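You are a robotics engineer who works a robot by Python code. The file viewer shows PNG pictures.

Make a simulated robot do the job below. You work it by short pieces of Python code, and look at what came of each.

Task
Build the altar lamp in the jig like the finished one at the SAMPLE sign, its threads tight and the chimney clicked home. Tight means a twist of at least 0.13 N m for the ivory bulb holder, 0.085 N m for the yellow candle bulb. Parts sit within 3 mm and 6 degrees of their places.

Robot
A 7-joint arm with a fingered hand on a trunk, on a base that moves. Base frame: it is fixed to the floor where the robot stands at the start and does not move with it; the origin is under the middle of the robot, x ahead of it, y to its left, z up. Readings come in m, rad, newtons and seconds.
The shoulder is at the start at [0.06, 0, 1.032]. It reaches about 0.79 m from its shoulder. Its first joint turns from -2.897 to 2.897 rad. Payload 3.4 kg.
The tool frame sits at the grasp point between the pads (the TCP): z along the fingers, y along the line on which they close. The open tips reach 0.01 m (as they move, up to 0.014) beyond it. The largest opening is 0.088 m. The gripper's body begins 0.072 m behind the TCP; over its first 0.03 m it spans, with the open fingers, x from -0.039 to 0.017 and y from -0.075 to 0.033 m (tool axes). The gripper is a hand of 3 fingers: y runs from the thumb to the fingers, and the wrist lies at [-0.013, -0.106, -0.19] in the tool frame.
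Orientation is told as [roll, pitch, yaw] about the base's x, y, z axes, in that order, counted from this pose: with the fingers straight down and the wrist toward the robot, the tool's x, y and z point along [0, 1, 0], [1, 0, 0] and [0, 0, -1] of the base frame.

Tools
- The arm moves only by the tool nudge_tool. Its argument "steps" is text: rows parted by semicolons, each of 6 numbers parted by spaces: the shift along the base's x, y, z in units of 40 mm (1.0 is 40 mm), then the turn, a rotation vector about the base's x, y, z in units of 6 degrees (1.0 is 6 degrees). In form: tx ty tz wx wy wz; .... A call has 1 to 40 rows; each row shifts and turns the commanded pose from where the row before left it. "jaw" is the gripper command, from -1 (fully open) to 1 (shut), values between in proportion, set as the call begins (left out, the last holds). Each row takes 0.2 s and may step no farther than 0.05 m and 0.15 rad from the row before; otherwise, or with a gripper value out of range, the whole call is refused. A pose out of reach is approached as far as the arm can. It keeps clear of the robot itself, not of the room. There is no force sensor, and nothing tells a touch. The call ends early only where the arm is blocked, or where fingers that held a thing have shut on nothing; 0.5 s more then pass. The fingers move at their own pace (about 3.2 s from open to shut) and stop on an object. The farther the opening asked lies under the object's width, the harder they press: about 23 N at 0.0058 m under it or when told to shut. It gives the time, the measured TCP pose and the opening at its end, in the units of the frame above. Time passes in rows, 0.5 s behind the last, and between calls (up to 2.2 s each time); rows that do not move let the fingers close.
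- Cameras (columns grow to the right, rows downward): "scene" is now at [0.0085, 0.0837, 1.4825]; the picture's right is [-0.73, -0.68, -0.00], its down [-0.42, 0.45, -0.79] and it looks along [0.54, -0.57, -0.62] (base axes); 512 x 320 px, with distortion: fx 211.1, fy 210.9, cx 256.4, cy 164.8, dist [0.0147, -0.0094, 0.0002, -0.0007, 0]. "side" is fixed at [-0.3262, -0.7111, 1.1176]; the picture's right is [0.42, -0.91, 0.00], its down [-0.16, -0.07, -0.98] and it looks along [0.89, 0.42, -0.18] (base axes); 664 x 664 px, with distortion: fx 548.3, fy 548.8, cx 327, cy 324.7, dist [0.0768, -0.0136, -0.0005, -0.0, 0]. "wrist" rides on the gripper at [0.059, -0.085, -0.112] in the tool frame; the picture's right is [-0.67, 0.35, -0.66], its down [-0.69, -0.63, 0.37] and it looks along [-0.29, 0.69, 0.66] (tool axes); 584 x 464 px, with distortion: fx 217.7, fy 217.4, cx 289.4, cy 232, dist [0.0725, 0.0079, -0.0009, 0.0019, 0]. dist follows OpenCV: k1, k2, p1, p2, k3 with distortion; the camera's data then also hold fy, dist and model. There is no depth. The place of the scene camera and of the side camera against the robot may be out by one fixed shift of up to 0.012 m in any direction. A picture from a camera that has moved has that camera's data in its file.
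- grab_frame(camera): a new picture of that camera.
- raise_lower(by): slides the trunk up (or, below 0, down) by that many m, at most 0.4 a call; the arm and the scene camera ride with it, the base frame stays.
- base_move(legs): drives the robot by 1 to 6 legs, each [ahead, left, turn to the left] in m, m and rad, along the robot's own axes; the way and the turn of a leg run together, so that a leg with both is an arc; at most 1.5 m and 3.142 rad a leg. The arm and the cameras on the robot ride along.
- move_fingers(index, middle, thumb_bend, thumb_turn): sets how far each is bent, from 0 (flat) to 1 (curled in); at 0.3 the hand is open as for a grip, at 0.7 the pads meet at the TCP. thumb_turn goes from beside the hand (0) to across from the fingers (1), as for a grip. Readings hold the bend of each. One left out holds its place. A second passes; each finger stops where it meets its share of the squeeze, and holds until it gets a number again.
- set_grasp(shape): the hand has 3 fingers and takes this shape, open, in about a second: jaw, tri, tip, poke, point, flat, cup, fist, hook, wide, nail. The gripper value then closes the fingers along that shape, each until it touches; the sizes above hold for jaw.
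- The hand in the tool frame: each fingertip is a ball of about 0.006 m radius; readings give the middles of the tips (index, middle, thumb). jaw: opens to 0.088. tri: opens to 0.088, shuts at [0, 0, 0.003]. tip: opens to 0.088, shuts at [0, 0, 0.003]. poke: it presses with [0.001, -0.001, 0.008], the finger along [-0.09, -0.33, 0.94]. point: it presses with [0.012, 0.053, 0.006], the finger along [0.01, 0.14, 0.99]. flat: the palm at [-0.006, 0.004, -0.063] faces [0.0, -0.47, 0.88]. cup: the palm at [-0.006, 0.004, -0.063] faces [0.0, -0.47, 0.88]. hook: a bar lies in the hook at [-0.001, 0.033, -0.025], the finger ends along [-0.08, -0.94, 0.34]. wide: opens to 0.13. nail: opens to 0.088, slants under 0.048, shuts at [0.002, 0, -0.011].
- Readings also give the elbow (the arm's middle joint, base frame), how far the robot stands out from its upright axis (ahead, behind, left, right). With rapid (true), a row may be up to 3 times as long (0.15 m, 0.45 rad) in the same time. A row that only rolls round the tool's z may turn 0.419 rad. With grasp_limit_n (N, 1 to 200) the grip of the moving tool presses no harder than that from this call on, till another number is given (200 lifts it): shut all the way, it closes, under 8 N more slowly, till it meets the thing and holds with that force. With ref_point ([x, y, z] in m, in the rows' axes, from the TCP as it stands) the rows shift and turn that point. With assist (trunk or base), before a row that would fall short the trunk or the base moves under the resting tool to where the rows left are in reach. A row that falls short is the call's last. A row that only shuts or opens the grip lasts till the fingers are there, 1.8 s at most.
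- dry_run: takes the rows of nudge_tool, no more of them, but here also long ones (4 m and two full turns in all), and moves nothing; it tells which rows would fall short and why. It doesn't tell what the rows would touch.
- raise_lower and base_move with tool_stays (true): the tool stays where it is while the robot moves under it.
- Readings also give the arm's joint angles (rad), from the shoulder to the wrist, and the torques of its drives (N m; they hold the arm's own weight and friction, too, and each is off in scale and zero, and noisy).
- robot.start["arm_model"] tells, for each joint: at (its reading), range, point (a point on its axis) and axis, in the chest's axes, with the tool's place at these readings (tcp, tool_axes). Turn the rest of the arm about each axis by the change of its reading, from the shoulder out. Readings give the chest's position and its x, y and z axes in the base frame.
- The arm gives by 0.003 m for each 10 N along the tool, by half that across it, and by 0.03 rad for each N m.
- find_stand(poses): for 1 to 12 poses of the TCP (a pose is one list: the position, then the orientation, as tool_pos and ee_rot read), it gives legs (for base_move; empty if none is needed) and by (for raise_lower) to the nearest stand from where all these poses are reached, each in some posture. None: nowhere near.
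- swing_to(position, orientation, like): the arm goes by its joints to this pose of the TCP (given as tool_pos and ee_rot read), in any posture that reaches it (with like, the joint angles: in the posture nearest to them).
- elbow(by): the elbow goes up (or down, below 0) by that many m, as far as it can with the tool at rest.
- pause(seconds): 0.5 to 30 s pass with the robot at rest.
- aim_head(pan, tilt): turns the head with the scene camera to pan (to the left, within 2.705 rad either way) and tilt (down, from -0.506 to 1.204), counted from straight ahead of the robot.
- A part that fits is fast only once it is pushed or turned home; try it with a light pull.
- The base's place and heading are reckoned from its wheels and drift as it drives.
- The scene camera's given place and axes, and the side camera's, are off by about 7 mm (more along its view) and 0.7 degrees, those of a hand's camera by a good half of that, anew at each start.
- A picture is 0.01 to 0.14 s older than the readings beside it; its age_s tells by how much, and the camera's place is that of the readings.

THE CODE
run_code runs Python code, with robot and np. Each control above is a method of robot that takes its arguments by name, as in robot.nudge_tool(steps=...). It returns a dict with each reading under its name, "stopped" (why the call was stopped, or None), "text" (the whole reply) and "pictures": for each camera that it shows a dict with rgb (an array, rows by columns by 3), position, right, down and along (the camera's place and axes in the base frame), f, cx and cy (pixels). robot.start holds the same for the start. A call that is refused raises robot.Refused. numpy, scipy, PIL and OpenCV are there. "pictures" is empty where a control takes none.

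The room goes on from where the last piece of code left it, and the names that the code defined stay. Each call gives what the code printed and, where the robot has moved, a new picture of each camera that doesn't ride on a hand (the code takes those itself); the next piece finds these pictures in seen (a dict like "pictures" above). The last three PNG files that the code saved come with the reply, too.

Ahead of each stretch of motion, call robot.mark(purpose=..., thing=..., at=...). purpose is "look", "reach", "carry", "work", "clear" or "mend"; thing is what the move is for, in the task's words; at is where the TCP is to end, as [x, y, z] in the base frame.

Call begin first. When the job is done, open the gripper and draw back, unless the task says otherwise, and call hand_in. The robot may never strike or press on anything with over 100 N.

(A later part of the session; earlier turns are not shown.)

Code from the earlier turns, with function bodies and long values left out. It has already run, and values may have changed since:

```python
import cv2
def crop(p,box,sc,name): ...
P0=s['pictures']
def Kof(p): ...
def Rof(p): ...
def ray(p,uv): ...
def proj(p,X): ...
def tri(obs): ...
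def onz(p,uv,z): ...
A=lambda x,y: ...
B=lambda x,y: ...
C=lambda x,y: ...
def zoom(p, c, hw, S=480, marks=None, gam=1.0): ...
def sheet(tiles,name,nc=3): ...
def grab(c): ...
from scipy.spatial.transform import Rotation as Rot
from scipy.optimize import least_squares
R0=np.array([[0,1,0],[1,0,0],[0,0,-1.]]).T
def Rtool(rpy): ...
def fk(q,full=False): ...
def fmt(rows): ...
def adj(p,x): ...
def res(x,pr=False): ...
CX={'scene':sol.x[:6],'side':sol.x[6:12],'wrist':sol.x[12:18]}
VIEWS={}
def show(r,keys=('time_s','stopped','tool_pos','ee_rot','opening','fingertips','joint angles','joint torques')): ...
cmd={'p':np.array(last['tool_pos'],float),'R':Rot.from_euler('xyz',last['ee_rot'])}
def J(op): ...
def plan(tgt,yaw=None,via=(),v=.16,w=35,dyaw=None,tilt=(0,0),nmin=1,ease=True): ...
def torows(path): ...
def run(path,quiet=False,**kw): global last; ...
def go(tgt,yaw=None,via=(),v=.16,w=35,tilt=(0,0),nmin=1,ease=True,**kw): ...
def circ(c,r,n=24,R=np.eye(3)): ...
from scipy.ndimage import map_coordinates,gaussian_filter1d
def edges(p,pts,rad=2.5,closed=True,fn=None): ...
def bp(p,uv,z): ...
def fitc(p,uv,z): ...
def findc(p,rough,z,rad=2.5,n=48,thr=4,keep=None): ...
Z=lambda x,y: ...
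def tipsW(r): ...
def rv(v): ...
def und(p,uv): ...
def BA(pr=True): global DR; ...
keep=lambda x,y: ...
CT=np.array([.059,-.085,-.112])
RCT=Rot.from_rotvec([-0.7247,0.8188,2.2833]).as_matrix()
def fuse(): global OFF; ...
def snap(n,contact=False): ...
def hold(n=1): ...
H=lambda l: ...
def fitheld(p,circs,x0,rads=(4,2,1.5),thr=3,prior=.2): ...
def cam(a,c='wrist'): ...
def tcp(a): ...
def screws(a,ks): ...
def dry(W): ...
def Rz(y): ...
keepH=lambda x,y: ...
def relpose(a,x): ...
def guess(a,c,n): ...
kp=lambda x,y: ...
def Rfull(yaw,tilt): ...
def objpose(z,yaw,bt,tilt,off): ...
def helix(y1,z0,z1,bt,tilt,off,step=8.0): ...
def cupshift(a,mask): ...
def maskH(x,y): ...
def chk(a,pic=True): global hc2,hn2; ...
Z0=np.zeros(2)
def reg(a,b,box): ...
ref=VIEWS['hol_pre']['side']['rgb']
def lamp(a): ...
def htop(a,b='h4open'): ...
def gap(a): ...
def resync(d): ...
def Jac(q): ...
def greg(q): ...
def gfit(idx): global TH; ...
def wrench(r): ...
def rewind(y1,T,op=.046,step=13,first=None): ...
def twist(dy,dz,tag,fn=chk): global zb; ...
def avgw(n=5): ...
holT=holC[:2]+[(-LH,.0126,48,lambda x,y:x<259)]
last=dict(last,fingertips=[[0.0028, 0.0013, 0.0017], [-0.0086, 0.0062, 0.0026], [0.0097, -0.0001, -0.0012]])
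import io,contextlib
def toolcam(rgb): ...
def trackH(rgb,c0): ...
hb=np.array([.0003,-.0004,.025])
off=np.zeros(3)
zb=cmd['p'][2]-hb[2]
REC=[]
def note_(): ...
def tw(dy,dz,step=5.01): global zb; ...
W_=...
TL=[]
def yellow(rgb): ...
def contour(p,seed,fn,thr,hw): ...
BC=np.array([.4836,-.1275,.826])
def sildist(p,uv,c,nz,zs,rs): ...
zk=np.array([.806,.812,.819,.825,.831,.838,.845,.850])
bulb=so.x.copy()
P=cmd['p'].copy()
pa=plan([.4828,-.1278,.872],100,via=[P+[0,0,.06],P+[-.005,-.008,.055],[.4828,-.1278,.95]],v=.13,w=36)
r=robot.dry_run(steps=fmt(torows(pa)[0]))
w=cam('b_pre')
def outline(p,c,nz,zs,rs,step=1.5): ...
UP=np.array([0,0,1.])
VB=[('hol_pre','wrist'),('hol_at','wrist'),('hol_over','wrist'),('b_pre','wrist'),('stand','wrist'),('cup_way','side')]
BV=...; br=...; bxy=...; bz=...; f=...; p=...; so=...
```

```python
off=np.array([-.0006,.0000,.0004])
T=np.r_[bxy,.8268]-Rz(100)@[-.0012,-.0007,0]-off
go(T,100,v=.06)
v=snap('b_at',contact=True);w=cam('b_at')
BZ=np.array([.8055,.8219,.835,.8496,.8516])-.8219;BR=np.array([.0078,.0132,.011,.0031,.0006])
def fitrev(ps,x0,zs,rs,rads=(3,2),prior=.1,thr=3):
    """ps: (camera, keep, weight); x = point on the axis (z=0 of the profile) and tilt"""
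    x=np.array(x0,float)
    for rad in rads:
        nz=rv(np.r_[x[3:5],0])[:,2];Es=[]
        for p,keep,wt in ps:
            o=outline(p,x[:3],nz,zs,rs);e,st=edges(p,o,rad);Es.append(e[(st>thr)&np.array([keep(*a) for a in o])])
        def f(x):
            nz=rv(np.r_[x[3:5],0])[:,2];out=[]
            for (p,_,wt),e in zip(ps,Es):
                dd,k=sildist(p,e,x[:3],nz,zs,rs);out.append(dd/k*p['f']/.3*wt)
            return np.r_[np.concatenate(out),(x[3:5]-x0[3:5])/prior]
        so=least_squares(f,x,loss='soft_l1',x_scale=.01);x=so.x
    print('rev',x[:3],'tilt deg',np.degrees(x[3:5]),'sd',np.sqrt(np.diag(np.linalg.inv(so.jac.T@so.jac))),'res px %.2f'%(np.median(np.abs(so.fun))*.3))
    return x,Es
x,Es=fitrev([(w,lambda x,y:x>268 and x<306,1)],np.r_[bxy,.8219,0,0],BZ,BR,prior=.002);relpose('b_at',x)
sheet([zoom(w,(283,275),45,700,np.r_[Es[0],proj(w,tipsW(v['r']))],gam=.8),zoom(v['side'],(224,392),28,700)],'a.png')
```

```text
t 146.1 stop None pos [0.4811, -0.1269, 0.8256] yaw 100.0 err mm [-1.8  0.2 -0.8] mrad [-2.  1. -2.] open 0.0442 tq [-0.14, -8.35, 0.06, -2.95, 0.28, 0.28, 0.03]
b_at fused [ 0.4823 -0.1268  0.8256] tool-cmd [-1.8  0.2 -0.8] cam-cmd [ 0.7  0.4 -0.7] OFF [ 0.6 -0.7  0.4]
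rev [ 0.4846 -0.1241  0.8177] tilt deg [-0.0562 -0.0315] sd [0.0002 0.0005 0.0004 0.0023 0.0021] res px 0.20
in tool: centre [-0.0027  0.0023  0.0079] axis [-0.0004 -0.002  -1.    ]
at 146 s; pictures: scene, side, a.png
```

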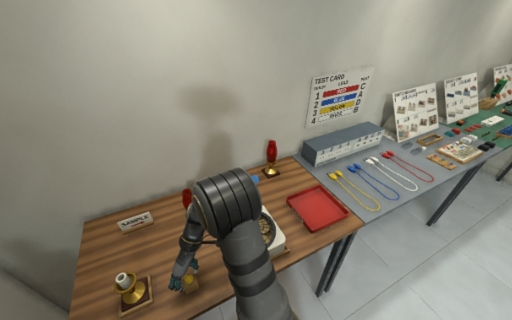

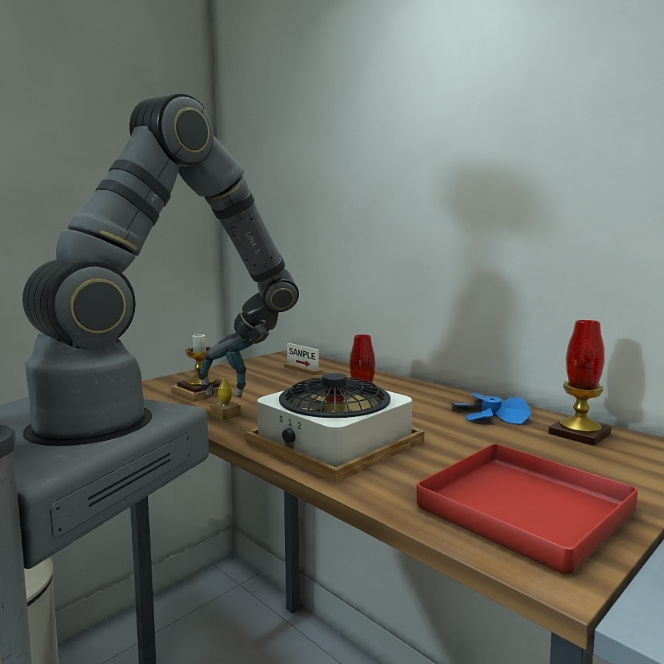

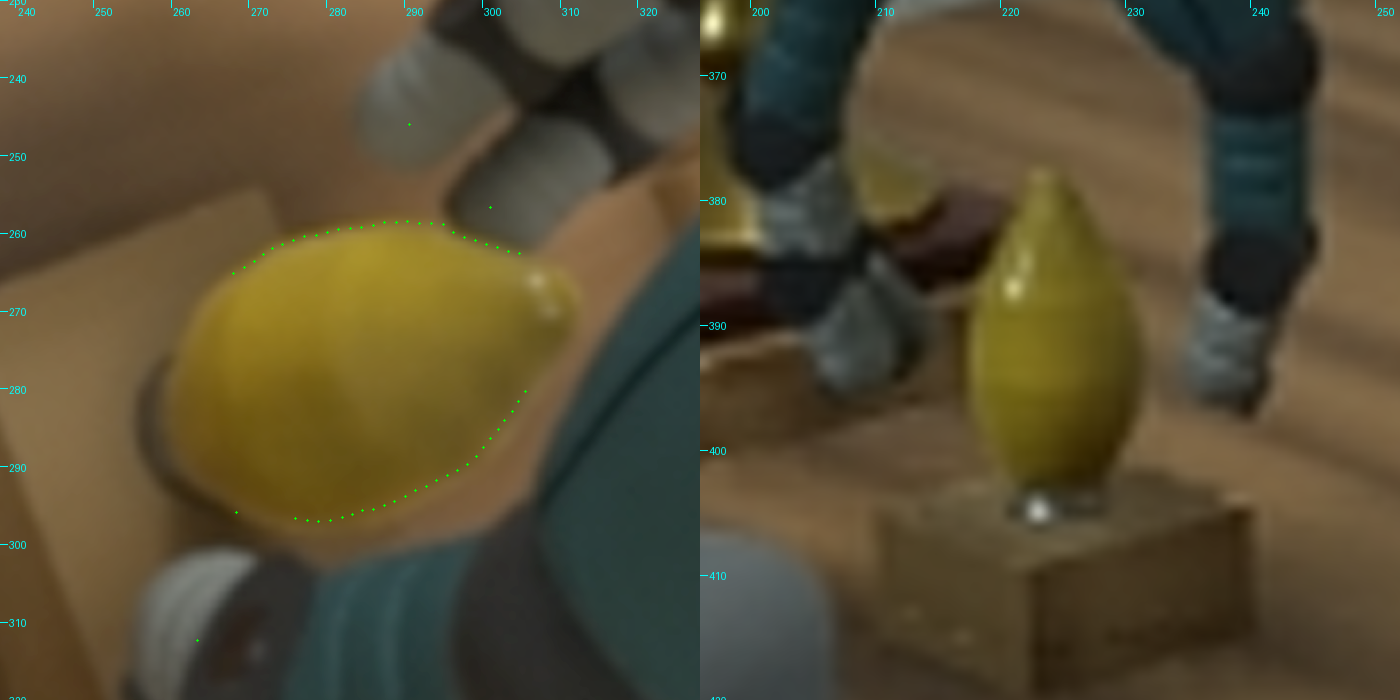

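```python
o=outline(w,np.r_[bxy,.8219],UP,BZ,BR);e,st=edges(w,o,2.5);e=e[(st>2.5)&(o[:,0]>263)]
def f(x):
    dd,k=sildist(w,e,np.r_[x[:2],.8219],UP,BZ+np.r_[0,0,x[7:10]],x[2:7]);return np.r_[dd/k*w['f']/.3,(x[2:7]-BR)/.0005,x[7:10]/.0005,(x[:2]-bxy)/.001]
so=least_squares(f,np.r_[bxy,BR,0,0,0],loss='soft_l1',x_scale=.001);print(so.x);BR=so.x[2:7];BZ=BZ+np.r_[0,0,so.x[7:10]]
bc,bn=relpose('b_at',np.r_[so.x[:2],.8219,0,0])
run(hold(1),jaw=1,grasp_limit_n=11);print(last['fingertips'])
v=snap('b_grip',contact=True);w=cam('b_grip')
kB=lambda x,y:y<281 and x>262
x,Es=fitrev([(w,kB,1)],guess('b_grip',bc,bn),BZ,BR,prior=.03);relpose('b_grip',x)
sheet([zoom(w,(283,275),45,700,np.r_[Es[0],proj(w,tipsW(v['r']))],gam=.8),zoom(v['side'],(224,392),28,700)],'a.png')
```

```text
[ 0.4824 -0.1285  0.0086  0.0126  0.0107  0.0031  0.0006  0.      0.0007
 -0.0003]
in tool: centre [ 0.0002 -0.0017  0.0038] axis [-0.0008 -0.003  -1.    ]
t 148.1 stop None pos [0.4808, -0.1267, 0.826] yaw 100.0 err mm [-2.1  0.4 -0.4] mrad [-2.  1. -4.] open 0.0172 tq [0.1, -8.73, 0.0, -3.06, 0.14, 0.25, 0.08]
[[0.0053, 0.0138, 0.0034], [-0.0099, 0.0135, 0.0044], [0.0004, -0.0183, 0.0034]]
b_grip fused [ 0.4821 -0.1266  0.826 ] tool-cmd [-2.1  0.4 -0.4] cam-cmd [ 0.6  0.6 -0.3] OFF [ 0.6 -0.7  0.4]
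rev [ 0.4807 -0.1337  0.8284] tilt deg [2.0377 0.2045] sd [0.0005 0.0015 0.0016 0.0146 0.0156] res px 0.15
in tool: centre [ 0.0026 -0.0068 -0.0023] axis [ 0.0019 -0.0385 -0.9993]
at 148 s; pictures: scene, side, a.png
```

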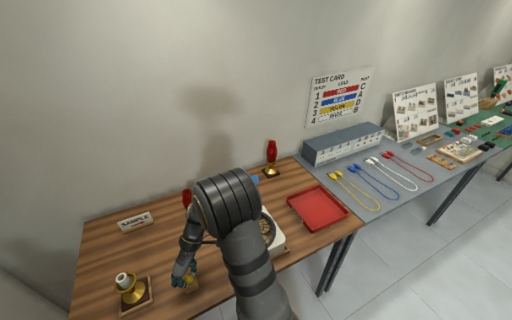

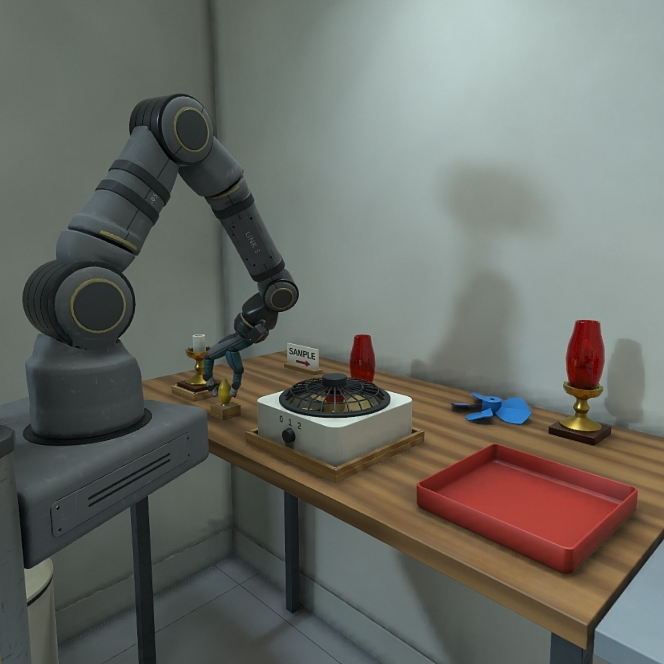

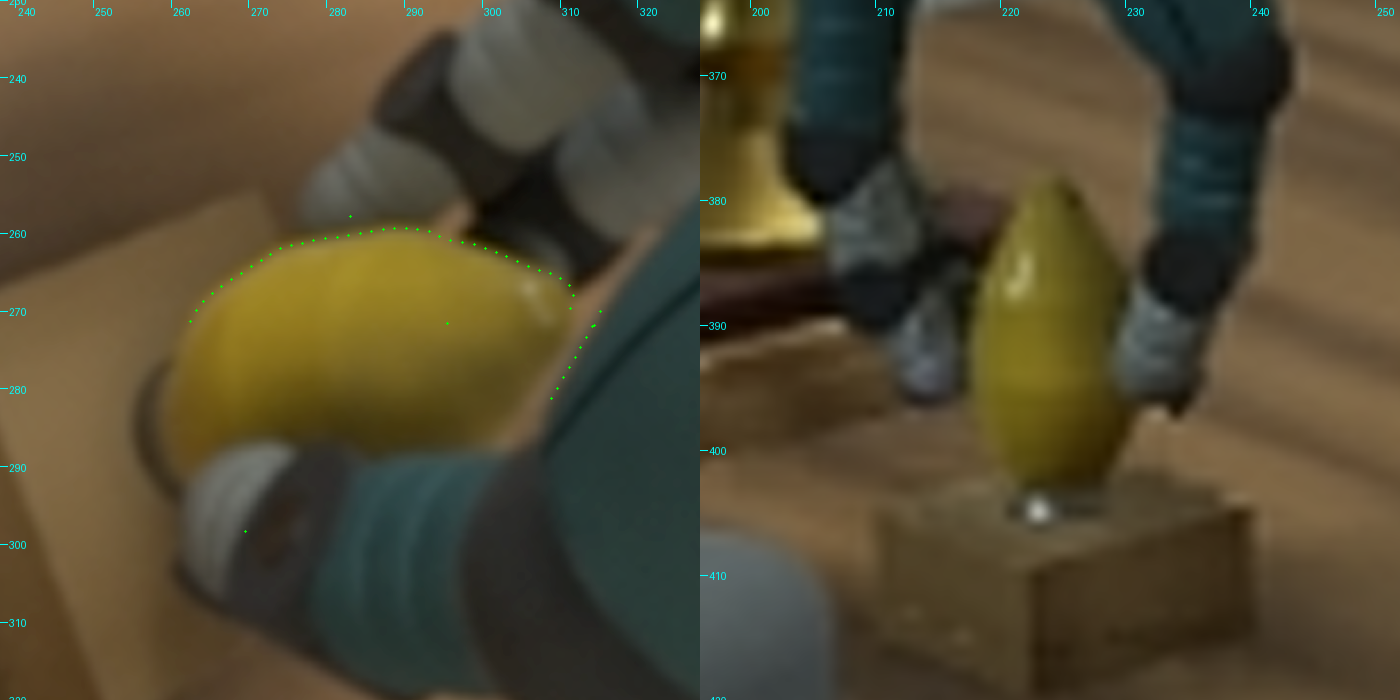

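```python
robot.mark(purpose='carry',thing='yellow candle bulb',at=[.5795,.002,.935])
P=cmd['p'].copy()
pa=[(P+[0,0,z],100.,Z0) for z in(.004,.012,.024)]
sv=dict(cmd);cmd['p']=pa[-1][0]
pb=plan([.5785,.0025,.962],160,via=[P+[0,0,.16],[.52,-.08,1.0],[.5785,.0025,1.0]],v=.13,w=36)[1:];cmd.update(sv)
pa+=pb;print(np.array([np.r_[a[0],a[1]] for a in pa]))
S=[.58,.002,.93]
dry([(P+[0,0,.1],110),([.5785,.0025,.962],160),(S,160),(S,0),(S,-130),(S,0),(S,165),(S,0),(S,-135)])
run(pa);print(last['fingertips'])
v=snap('b_over',contact=True);w=cam('b_over');s2=cam('b_over','side')
sheet([zoom(w,(270,280),55,800,gam=.8),zoom(v['side'],(197,318),30,800)],'a.png')
```

```text
[[  0.4829  -0.1271   0.8304 100.    ]
 [  0.4829  -0.1271   0.8384 100.    ]
 [  0.4829  -0.1271   0.8504 100.    ]
 [  0.4835  -0.1264   0.8758 105.7273]
 [  0.4853  -0.1241   0.8999 111.1818]
 [  0.4889  -0.1194   0.9234 116.6364]
 [  0.4951  -0.1113   0.9454 122.0909]
 [  0.5042  -0.0992   0.9642 127.5455]
 [  0.5161  -0.0832   0.9779 133.    ]
 [  0.5296  -0.0649   0.9862 138.4545]
 [  0.5438  -0.0456   0.9894 143.9091]
 [  0.558   -0.026    0.9879 149.3636]
 [  0.5714  -0.0075   0.9802 154.8182]
 [  0.5777   0.0013   0.9691 158.3636]
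 [  0.5785   0.0025   0.962  160.    ]]
every row is in reach
t 151.6 stop None pos [0.578, 0.0021, 0.9612] yaw 160.0 err mm [-0.5 -0.4 -0.8] mrad [ 3. -0. -1.] open 0.0182 tq [-0.25, -12.48, 1.18, -4.18, 0.15, 0.3, 0.02]
[[0.006, 0.0143, 0.0029], [-0.0082, 0.0133, 0.0031], [0.0004, -0.0178, 0.0025]]
b_over fused [0.5789 0.0028 0.9607] tool-cmd [-0.5 -0.4 -0.8] cam-cmd [ 1.4  1.  -1.8] OFF [ 0.6 -0.7  0.4]
at 152 s; pictures: scene, side, a.png
```

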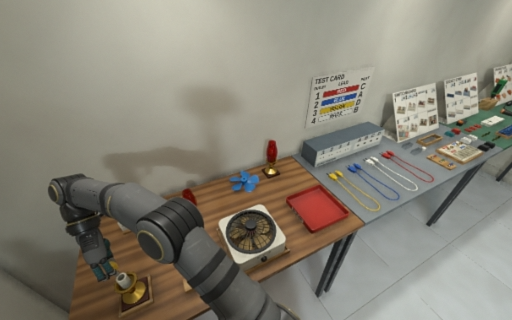

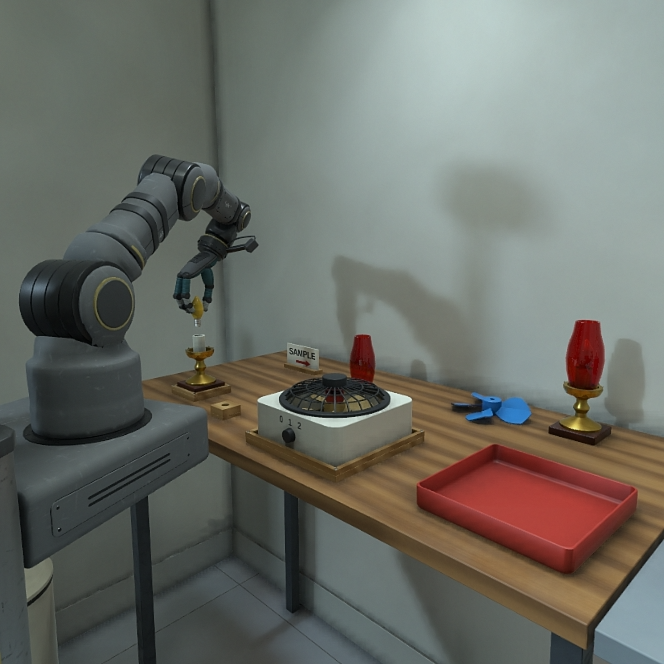

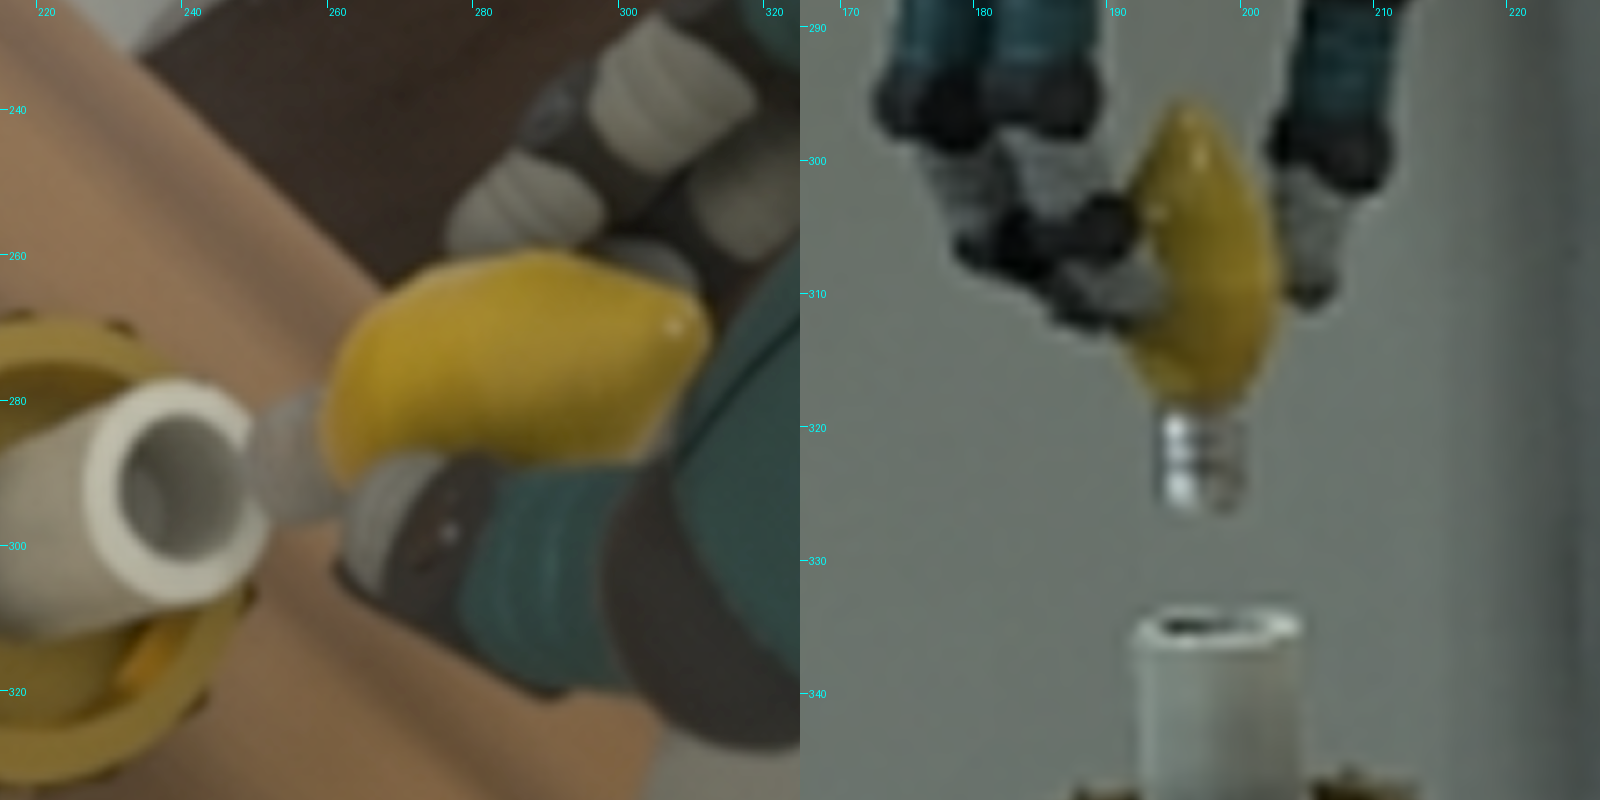

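```python
HZ=.9034
eo=findc(w,[(239,277),(226.5,292),(240,308),(250,300)],HZ,keep=lambda x,y:x<247 or y>298);ei=findc(w,[(240,281.7),(231.3,292),(241,302.3),(248,293)],HZ,keep=lambda x,y:x<247)
HC=(fitc(w,eo,HZ)[0]+fitc(w,ei,HZ)[0])/2;print('socket',HC,'side px',proj(s2,HC))
yf=lambda rgb:(rgb[...,0]+rgb[...,1])/2-rgb[...,2]+ (rgb[...,1]-.75*rgb[...,0])*1.5
def fitbulb(a,x0,kw,ks,capw=None,caps=None,prior=.1,rads=(2.5,1.5),zprior=None):
    w=cam(a);s2=cam(a,'side');x=np.array(x0,float);CZ=np.array([-.0335,-.0320,-.0164]);CR=np.array([.0055,.007,.007])
    for rad in rads:
        nz=rv(np.r_[x[3:5],0])[:,2];Es=[]
        for p,keep,zs,rs,fn in[(w,kw,BZ,BR,None),(s2,ks,BZ,BR,None),(w,capw,CZ,CR,None),(s2,caps,CZ,CR,None)]:
            if keep is None: continue
            o=outline(p,x[:3],nz,zs,rs,1.5 if p is w else 1.);e,st=edges(p,o,rad if p is w else 1.2,fn=fn);e=e[(st>2.5)&np.array([keep(*q) for q in o])]
            if len(e): Es.append((p,e,zs,rs))
        def f(x):
            nz=rv(np.r_[x[3:5],0])[:,2];out=[]
            for p,e,zs,rs in Es:
                dd,k=sildist(p,e,x[:3],nz,zs,rs);out.append(dd/k*p['f']/.3)
            if zprior: out.append([(x[2]-zprior[0])/zprior[1]])
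            return np.r_[np.concatenate(out),(x[3:5]-x0[3:5])/prior]
        so=least_squares(f,x,loss='soft_l1',x_scale=.01);x=so.x
    print('bulb',x[:3],'tilt deg',np.degrees(x[3:5]),'sd',np.sqrt(np.diag(np.linalg.inv(so.jac.T@so.jac))),'res px %.2f'%(np.median(np.abs(so.fun))*.3))
    nz=rv(np.r_[x[3:5],0])[:,2]
    return x,[np.r_[outline(p,x[:3],nz,BZ,BR,2),outline(p,x[:3],nz,CZ,CR,2)] for p in(w,s2)]
kw=lambda x,y:x>261 and (y<272 or (x<306 and y<286 and x>300))
x,ol=fitbulb('b_over',guess('b_over',np.array([-.0005,-.0015,.004]),np.array([-.02,-.02,-1.])),kw,lambda x,y:y<301 or 313<y<317.5,lambda x,y:249<x<258,lambda x,y:319.5<y<325 and x>197)
bc,bn=relpose('b_over',x);print('bottom',x[:3]-.0335*rv(np.r_[x[3:5],0])[:,2])
sheet([zoom(w,(270,280),55,800,np.r_[ol[0],eo,ei],gam=.8),zoom(v['side'],(197,318),30,800,np.r_[ol[1],proj(s2,circ(HC,.0127))])],'a.png')
```

```text
circle [0.58   0.0019 0.9034] r 0.0127 res mm 0.08 37
circle [0.5798 0.002  0.9034] r 0.0084 res mm 0.08 38
socket [0.5799 0.0019 0.9034] side px [[198.4339 335.1134]]
bulb [0.5806 0.0031 0.9564] tilt deg [0.866  0.2206] sd [0.0001 0.0001 0.0001 0.0057 0.0031] res px 0.19
in tool: centre [-0.0009 -0.0014  0.0043] axis [ 0.0105 -0.0069 -0.9999]
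bottom [0.5804 0.0037 0.9229]
at 152 s; pictures: a.png
```

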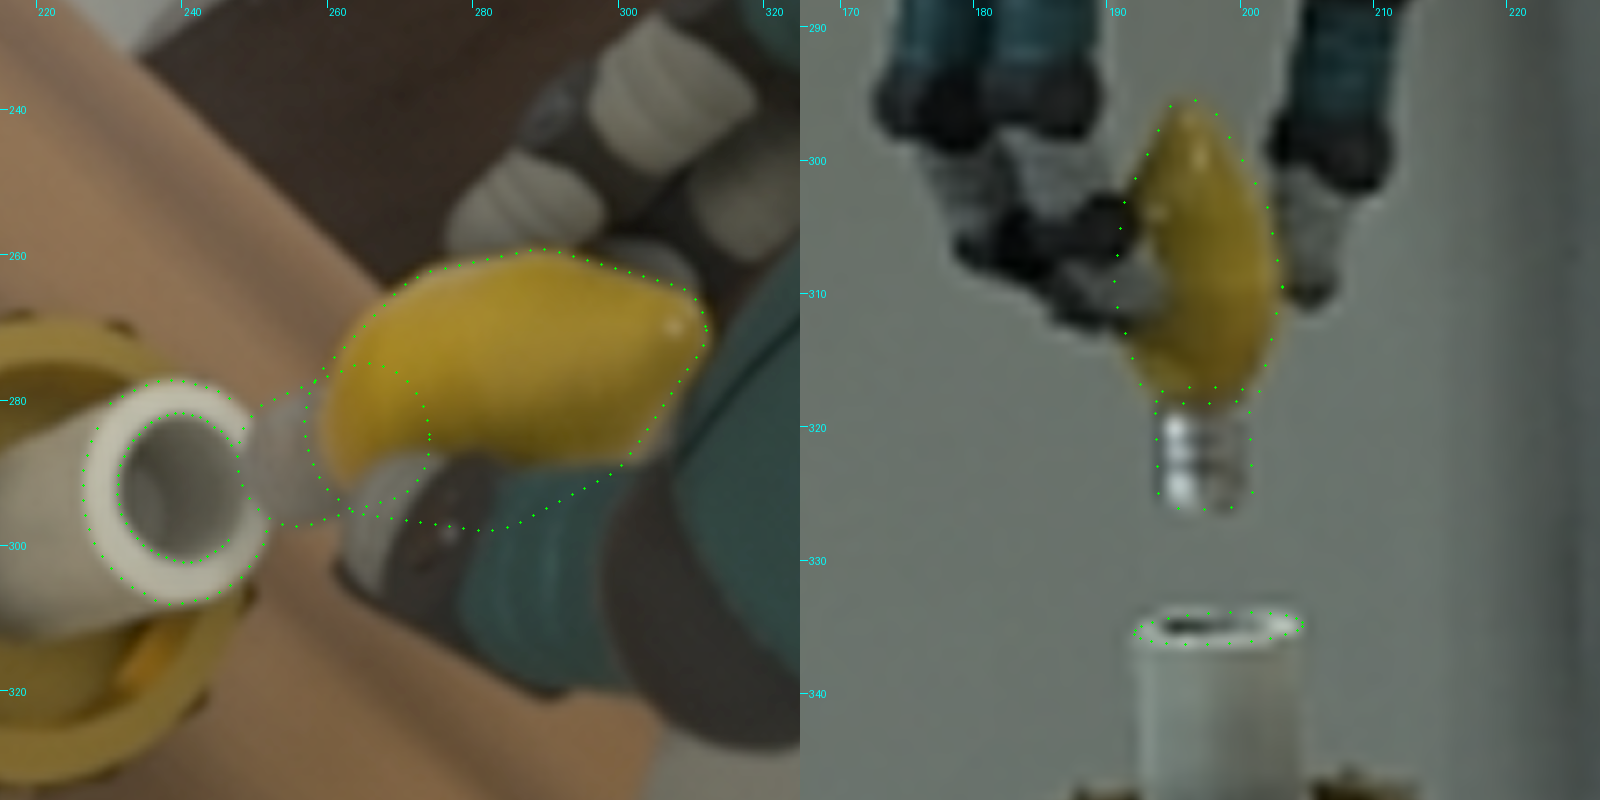

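```python
off=tcp('b_over')-cmd['p'];print(off)
AXY=HC[:2].copy();bb=bc-bn*.0335;btilt=np.array([.65,.35]);zb=.8975
T=objpose(zb,160,bb,btilt,off)
go(T,160,via=[T+[0,0,.02],T+[0,0,.016]],v=.03,tilt=btilt)
REC=[];W0=note_()
for i in range(4):
    if wrench(last)[0][2]<-1.8: break
    zb-=.002;go(objpose(zb,160,bb,btilt,off),160,tilt=btilt);print(zb);note_()
v=snap('b_touch',contact=True);w=cam('b_touch');lamp('b_touch')
def ksf(a):
    y0=proj(cam(a,'side'),tcp(a))[0][1]-306.7;return lambda x,y:y<301+y0 or 313+y0<y<317+y0
x,ol=fitbulb('b_touch',guess('b_touch',bc,bn),kw,ksf('b_touch'),prior=.02);relpose('b_touch',x);print('bottom',x[:3]-.0335*rv(np.r_[x[3:5],0])[:,2])
sheet([zoom(w,(270,280),55,700,ol[0],gam=.8),zoom(v['side'],(197,328),26,700,ol[1])],'a.png')
```

```text
[ 0.0004  0.0003 -0.0013]
t 153.5 stop None pos [0.5775, 0.0018, 0.9358] yaw 160.0 err mm [-0.4  0.4 -0.8] mrad [ 7. -2.  2.] open 0.0183 tq [0.07, -12.26, 0.99, -4.63, 0.17, 0.37, 0.01]
  yaw 160.0 t 153.5 W [ 0.11 -0.08 -0.18  0.    0.    0.04] d7 -0.03 [[0.006, 0.0143, 0.0029], [-0.0082, 0.0133, 0.0031], [0.0004, -0.0178, 0.0025]] 0.0183
t 154.0 stop None pos [0.5772, 0.0025, 0.9336] yaw 160.0 err mm [-0.7  1.1 -1. ] mrad [ 7. -2.  2.] open 0.0183 tq [0.26, -12.56, 1.1, -4.36, 0.2, 0.29, 0.04]
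0.8955
  yaw 160.0 t 154.0 W [ 0.24  0.01 -0.19  0.01 -0.   -0.01] d7 -0.00 [[0.006, 0.0143, 0.0029], [-0.0082, 0.0133, 0.0031], [0.0004, -0.0178, 0.0025]] 0.0183
t 154.6 stop None pos [0.5764, 0.0026, 0.9322] yaw 160.0 err mm [-1.5  1.2 -0.4] mrad [ 7. -2.  2.] open 0.0184 tq [-0.3, -12.74, 1.74, -3.9, 0.59, 0.32, 0.04]
0.8935
  yaw 160.0 t 154.6 W [-0.63  1.45 -0.07  0.01  0.   -0.04] d7 -0.01 [[0.0055, 0.0127, 0.0024], [-0.0082, 0.0133, 0.0031], [0.0004, -0.0178, 0.0025]] 0.0184
t 155.4 stop None pos [0.5764, 0.0013, 0.9311] yaw 160.0 err mm [-1.5 -0.1  0.5] mrad [ 7. -2. -0.] open 0.0186 tq [-1.02, -10.93, 0.86, -3.59, 0.31, 0.01, -0.04]
0.8915
  yaw 160.0 t 155.4 W [-0.46  1.49 -3.86 -0.   -0.    0.04] d7 -0.09 [[0.0065, 0.0126, 0.0033], [-0.0082, 0.0133, 0.0031], [0.0004, -0.0178, 0.0025]] 0.0186
b_touch fused [0.5776 0.0019 0.9307] tool-cmd [-1.5 -0.1  0.5] cam-cmd [ 0.8  1.1 -0.3] OFF [ 0.6 -0.7  0.4]
b_touch cup px [-0.22  0.07] foot px [-0.25  0.05]
bulb [0.5791 0.0018 0.927 ] tilt deg [-1.0813  0.7889] sd [0.0001 0.0002 0.0001 0.0082 0.007 ] res px 0.16
in tool: centre [-0.0005 -0.0014  0.0038] axis [-0.0191 -0.0142 -0.9997]
bottom [0.5786 0.0012 0.8935]
at 155 s; pictures: scene, side, a.png
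```

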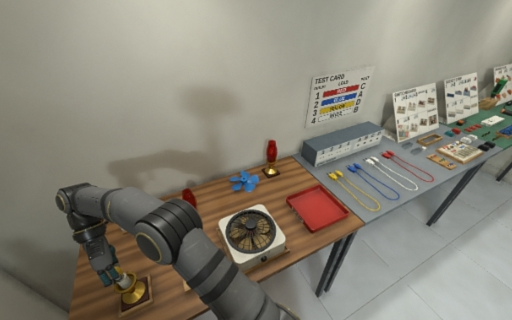

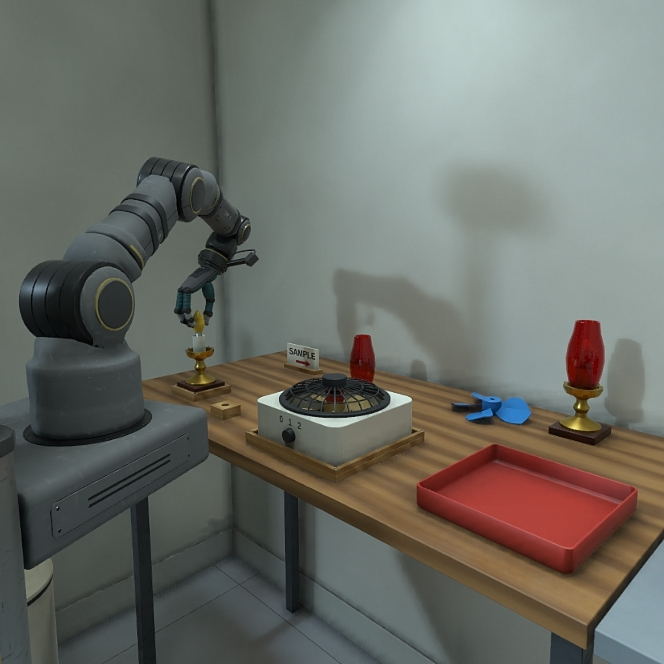

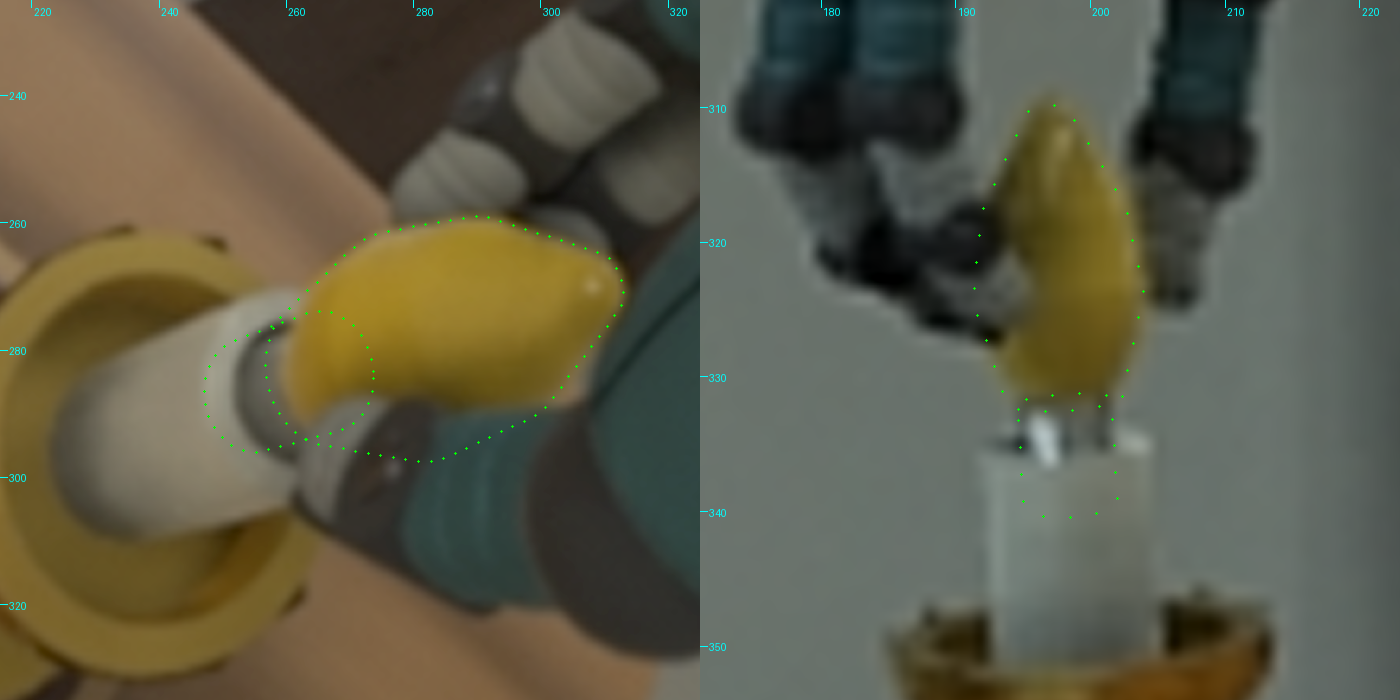

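```python
robot.mark(purpose='work',thing='yellow candle bulb',at=[.5795,.002,.925])
def chkb(a,c0=None):
    global bc2
    with contextlib.redirect_stdout(io.StringIO()):
        v=snap(a,contact=True);w=cam(a)
        g=guess(a,bc2 if c0 is None else c0,np.array([0,0,-1.]));g[3:]=0
        x,ol=fitbulb(a,g,kw,None,prior=.002,zprior=(g[2],.002),rads=(3,2,1.5))
        # depth from the holder's rim, on the same axis
        oh=proj(w,circ(np.r_[x[:2],HZ],.0127,60));e,st=edges(w,oh,2.5);m=(st>1.5)&(oh[:,0]<oh[:,0].min()+7)
        o_=w['position'];d=x[:3]-o_;k=((AXY-o_[:2])@d[:2])/(d[:2]@d[:2]);xa=o_+k*d
        bc2,_=relpose(a,np.r_[xa,0,0])
    print(a,'ridge',xa,'in tool',bc2,'tcp-cmd',tcp(a)-cmd['p'],'W',np.round(wrench(last)[0],2),'tips',last['fingertips']);lamp(a)
    TL.extend([zoom(w,(275,280),45,450,ol[0],gam=.8),zoom(v['side'],(198,328),24,450)]);return xa
TL=[];bc2=np.array([-.0007,-.0014,.0038])
def seg(y1,pitch=.0028,F=-3,bt=None,tilt=None):
    global zb
    dz=(cmd['yaw']-y1)/360*pitch+np.clip((wrench(last)[0][2]-F)/2500,-.001,.0015)
    run(helix(y1,zb,zb-dz,bb if bt is None else bt,btilt if tilt is None else tilt,off));zb-=dz
AXY=np.array([.5797,.0020])
seg(40);x=chkb('b1a')
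if np.hypot(*wrench(last)[0][:2])<3: seg(-136);x=chkb('b1c')
sheet(TL,'a.png',4)
```

```text
t 159.1 stop None pos [0.5783, 0.0041, 0.9308] yaw 40.0 err mm [-1.5  0.9  0.8] mrad [ 4. -3.  3.] open 0.0168 tq [-0.3, -6.89, -0.59, -2.86, -0.17, 0.19, 0.07]
b1a ridge [0.5797 0.0021 0.9255] in tool [-0.0016 -0.0011  0.0054] tcp-cmd [-0.0002  0.0007  0.0009] W [-2.37 -1.24 -2.21 -0.01  0.   -0.06] tips [[0.0048, 0.014, 0.003], [-0.0093, 0.0143, 0.0036], [-0.0003, -0.0177, 0.0016]]
b1a cup px [-0.24  0.09] foot px [-0.23  0.04]
t 164.4 stop None pos [0.5787, -0.0, 0.9292] yaw -136.0 err mm [-0.1 -0.1  0.8] mrad [-3.  2. -2.] open 0.0166 tq [-0.27, -11.03, -1.69, -3.72, 0.28, 0.17, 0.02]
b1c ridge [0.5797 0.0018 0.9254] in tool [-0.0012 -0.0012  0.0038] tcp-cmd [0.0009 0.     0.0009] W [-0.71  1.4  -3.46  0.02  0.01 -0.09] tips [[0.0054, 0.0127, 0.0034], [-0.0095, 0.0133, 0.0044], [-0.0009, -0.0186, 0.0017]]
b1c cup px [-0.25  0.1 ] foot px [-0.29  0.03]
at 164 s; pictures: scene, side, a.png
```

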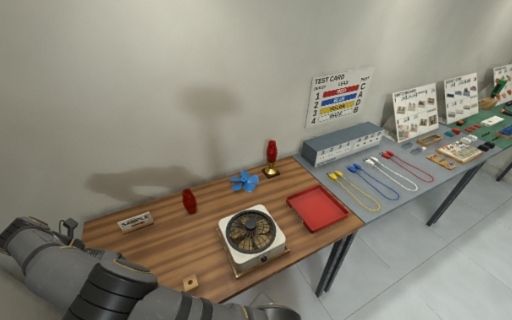

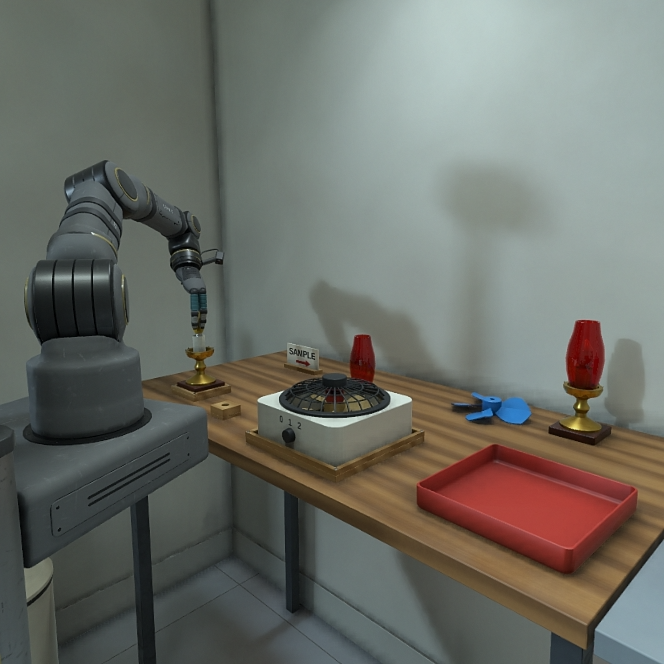

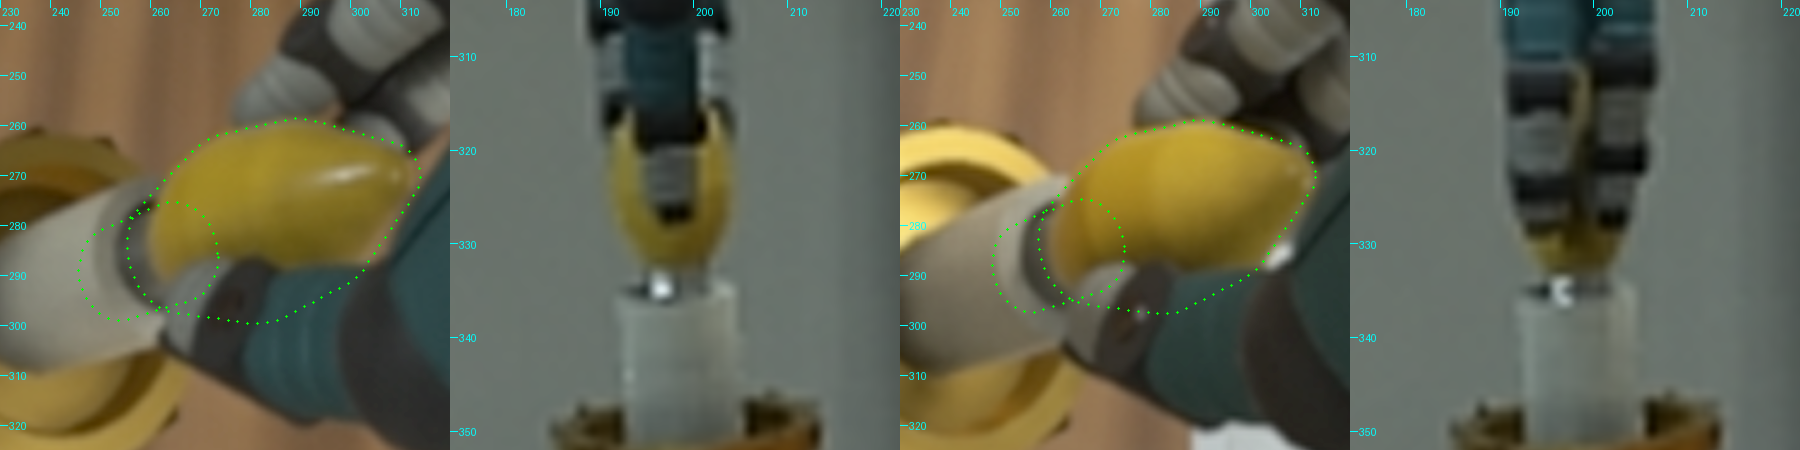

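```python
TL=[];bb=np.array([-.0010,-.0010,.0375]);btilt=Z0.copy();off=np.array([.0004,.0003,-.0003]);zb=.8915
rewind(168,objpose(zb,168,bb,Z0,off),op=.042,step=14);x=chkb('b2open')
def btip(a,b='b_touch'): return reg(VIEWS[b]['side']['rgb'],VIEWS[a]['side']['rgb'],(193,307,202,317))
def btip2(a):
    im=VIEWS[a]['side']['rgb'].astype(float);yv=np.clip(((im[...,0]+im[...,1])/2-im[...,2])/(im[...,1]+1),0,None)
    pr=yv[300:340,195:201].mean(1);ys=np.arange(300,340);t=np.linspace(300,339,400);q=np.interp(t,ys,pr);m=q>.5*np.median(pr[18:28]);return t[m].min(),t[m].max()
print(btip2('b_touch'),btip2('b2open'))
sp=cam('b2open','side');im=np.mean([VIEWS[a]['side']['rgb'].astype(float) for a in list(VIEWS)[-12:]],0)
# sample: axis from its foot, heights along it
o_,d_=ray(sp,(580.8,424.5));Xs=o_+d_*(.802-o_[2])/d_[2];print(Xs)
mk=np.concatenate([proj(sp,circ(np.r_[Xs[:2],z],r,24)) for z,r in[(.802,.031),(.8732,.0286),(.9034,.0127),(.8632+.1155,.0176)]]+[outline(sp,np.r_[Xs[:2],.921],UP,BZ,BR,2)])
red=np.clip((im-[20,0,0])*[2,5,3],0,255).astype(np.uint8)
sheet([zoom(im.astype(np.uint8),(584,380),66,800,mk),zoom(red,(584,380),66,800)],'b.png');sheet(TL,'a.png',4)
```

```text
t 171.2 stop None pos [0.5789, 0.0006, 0.9287] yaw 168.0 err mm [ 0.8 -0.3 -0.6] mrad [ 2.  1. -4.] open 0.04 tq [-0.44, -12.32, 1.72, -4.52, 0.16, 0.48, 0.02]
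b2open ridge [0.5796 0.0019 0.9229] in tool [-0.0005  0.0001  0.005 ] tcp-cmd [ 0.0015  0.0004 -0.0014] W [-0.41  0.2  -0.08 -0.01  0.    0.05] tips [[0.0047, 0.0266, 0.0042], [-0.0098, 0.027, 0.003], [-0.0004, -0.0285, 0.0026]]
b2open cup px [-0.24  0.08] foot px [-0.29  0.04]
(np.float64(310.8496240601504), np.float64(331.6691729323308)) (np.float64(312.4135338345865), np.float64(332.5488721804511))
[ 0.633  -0.7204  0.802 ]
at 171 s; pictures: scene, side, b.png, a.png
```

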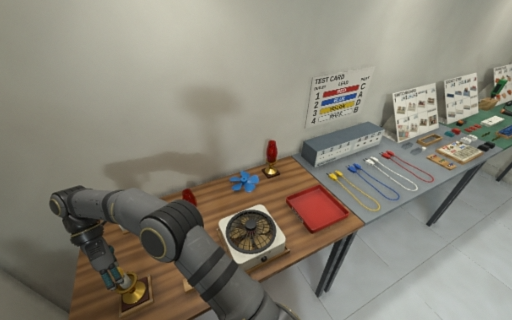

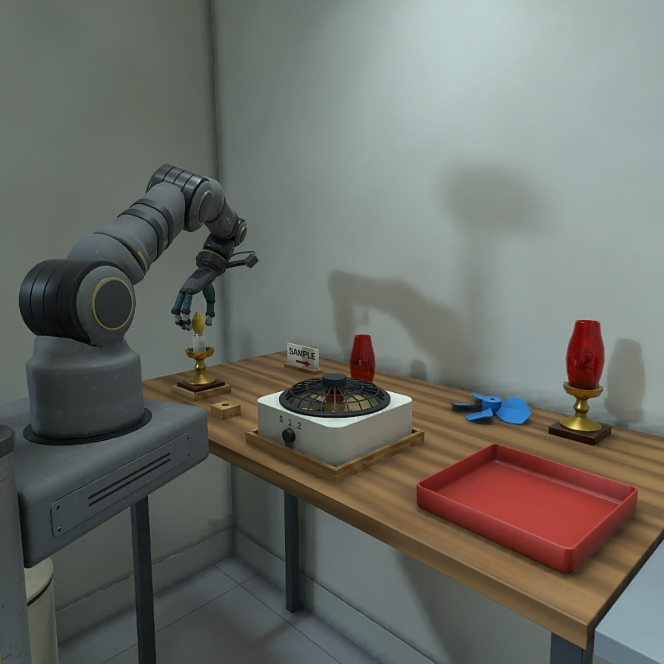

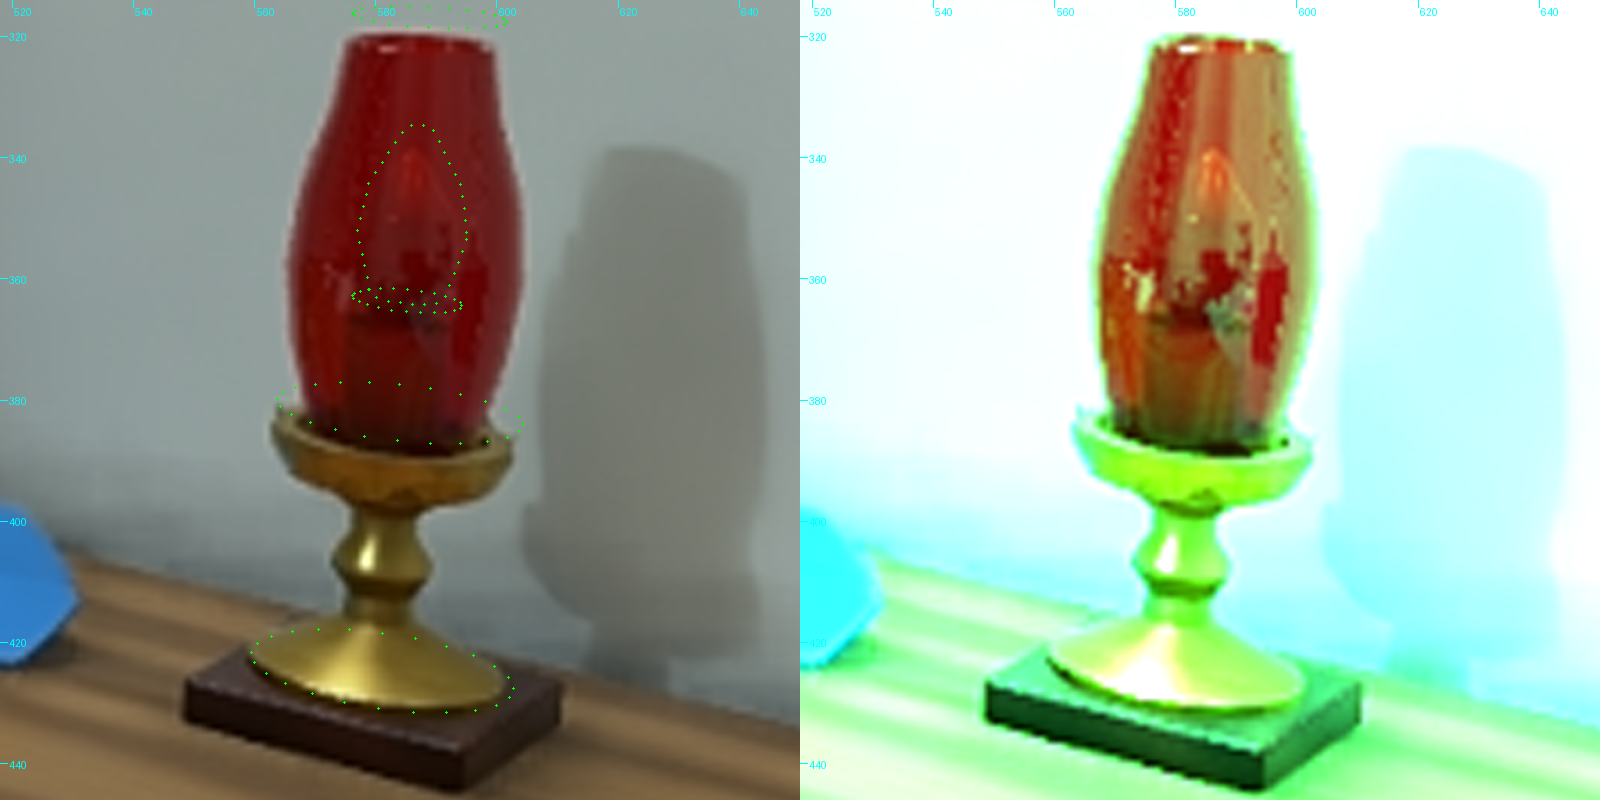

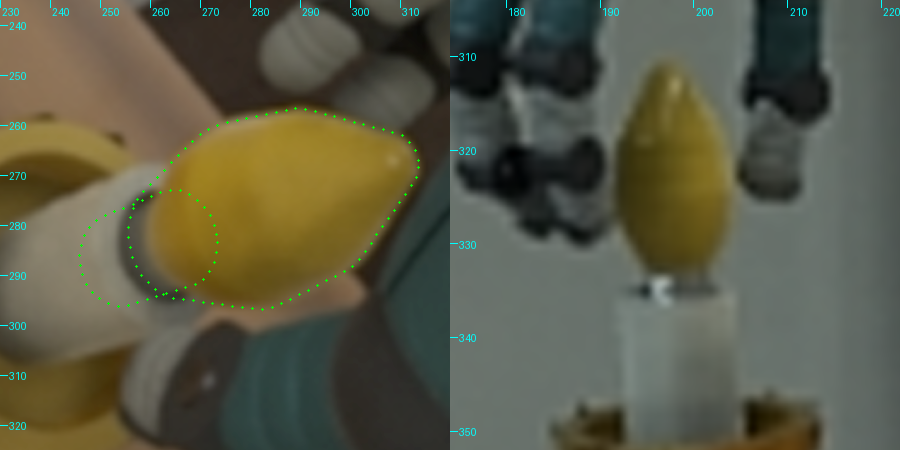

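```python
TL=[];off=np.array([.0008,.0004,-.0003]);AXY=np.array([.5797,.0020])
run(hold(1),jaw=1,grasp_limit_n=12);print(np.round(wrench(last)[0],2))
for y1 in(16,-64,-136):
    seg(y1,F=-2.5);x=chkb('b2_%d'%y1);W_=wrench(last)[0]
    if np.hypot(*W_[:2])>3 or W_[5]<-.15 or abs(bc2[0]+.001)>.003: break
sheet(TL,'a.png',4)
```

```text
t 173.0 stop None pos [0.5787, 0.0005, 0.9288] yaw 168.0 err mm [ 0.6 -0.4 -0.5] mrad [ 0.  0. -6.] open 0.0175 tq [0.1, -13.38, 1.65, -4.79, 0.24, 0.18, 0.05]
[ 1.18  0.48  0.97  0.   -0.   -0.04]
t 177.5 stop None pos [0.5788, 0.0039, 0.9273] yaw 16.0 err mm [-0.8  1.1  0.6] mrad [-5. -3. -2.] open 0.0176 tq [-1.21, -6.56, 0.18, -4.56, 0.1, -0.24, 0.13]
b2_16 ridge [0.5799 0.0026 0.9231] in tool [-0.0009 -0.0005  0.0038] tcp-cmd [0.0006 0.0008 0.0002] W [-1.16  1.3  -1.16 -0.    0.01 -0.06] tips [[0.0056, 0.0133, 0.0038], [-0.0096, 0.0129, 0.003], [0.0005, -0.0177, 0.0019]]
b2_16 cup px [-0.35  0.08] foot px [-0.26  0.03]
t 180.0 stop None pos [0.58, 0.0017, 0.9257] yaw -64.0 err mm [-0.2  0.6  0.1] mrad [-2. -2.  2.] open 0.0174 tq [-0.54, -8.68, -0.59, -4.22, 0.09, 0.03, 0.08]
b2_-64 ridge [0.58   0.0019 0.9223] in tool [-0.0003 -0.0002  0.0028] tcp-cmd [ 0.0001  0.0008 -0.0004] W [-0.91  1.08 -2.36  0.    0.   -0.1 ] tips [[0.0056, 0.0133, 0.0038], [-0.0096, 0.0129, 0.003], [0.0005, -0.0177, 0.0019]]
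b2_-64 cup px [-0.32  0.1 ] foot px [-0.35  0.02]
t 182.6 stop None pos [0.5775, 0.0002, 0.9261] yaw -136.0 err mm [-1.4  0.   1.1] mrad [-1.  4. -8.] open 0.0172 tq [0.22, -10.9, -1.44, -4.21, 0.03, -0.01, 0.1]
b2_-136 ridge [0.5798 0.0015 0.9238] in tool [ 0.0002 -0.0013  0.0015] tcp-cmd [-0.0002  0.0006  0.0004] W [ 0.33  0.71 -3.55  0.01  0.01 -0.13] tips [[0.0056, 0.0133, 0.0038], [-0.0096, 0.0129, 0.003], [0.0005, -0.0177, 0.0019]]
b2_-136 cup px [-0.33  0.09] foot px [-0.37  0.03]
at 183 s; pictures: scene, side, a.png
```

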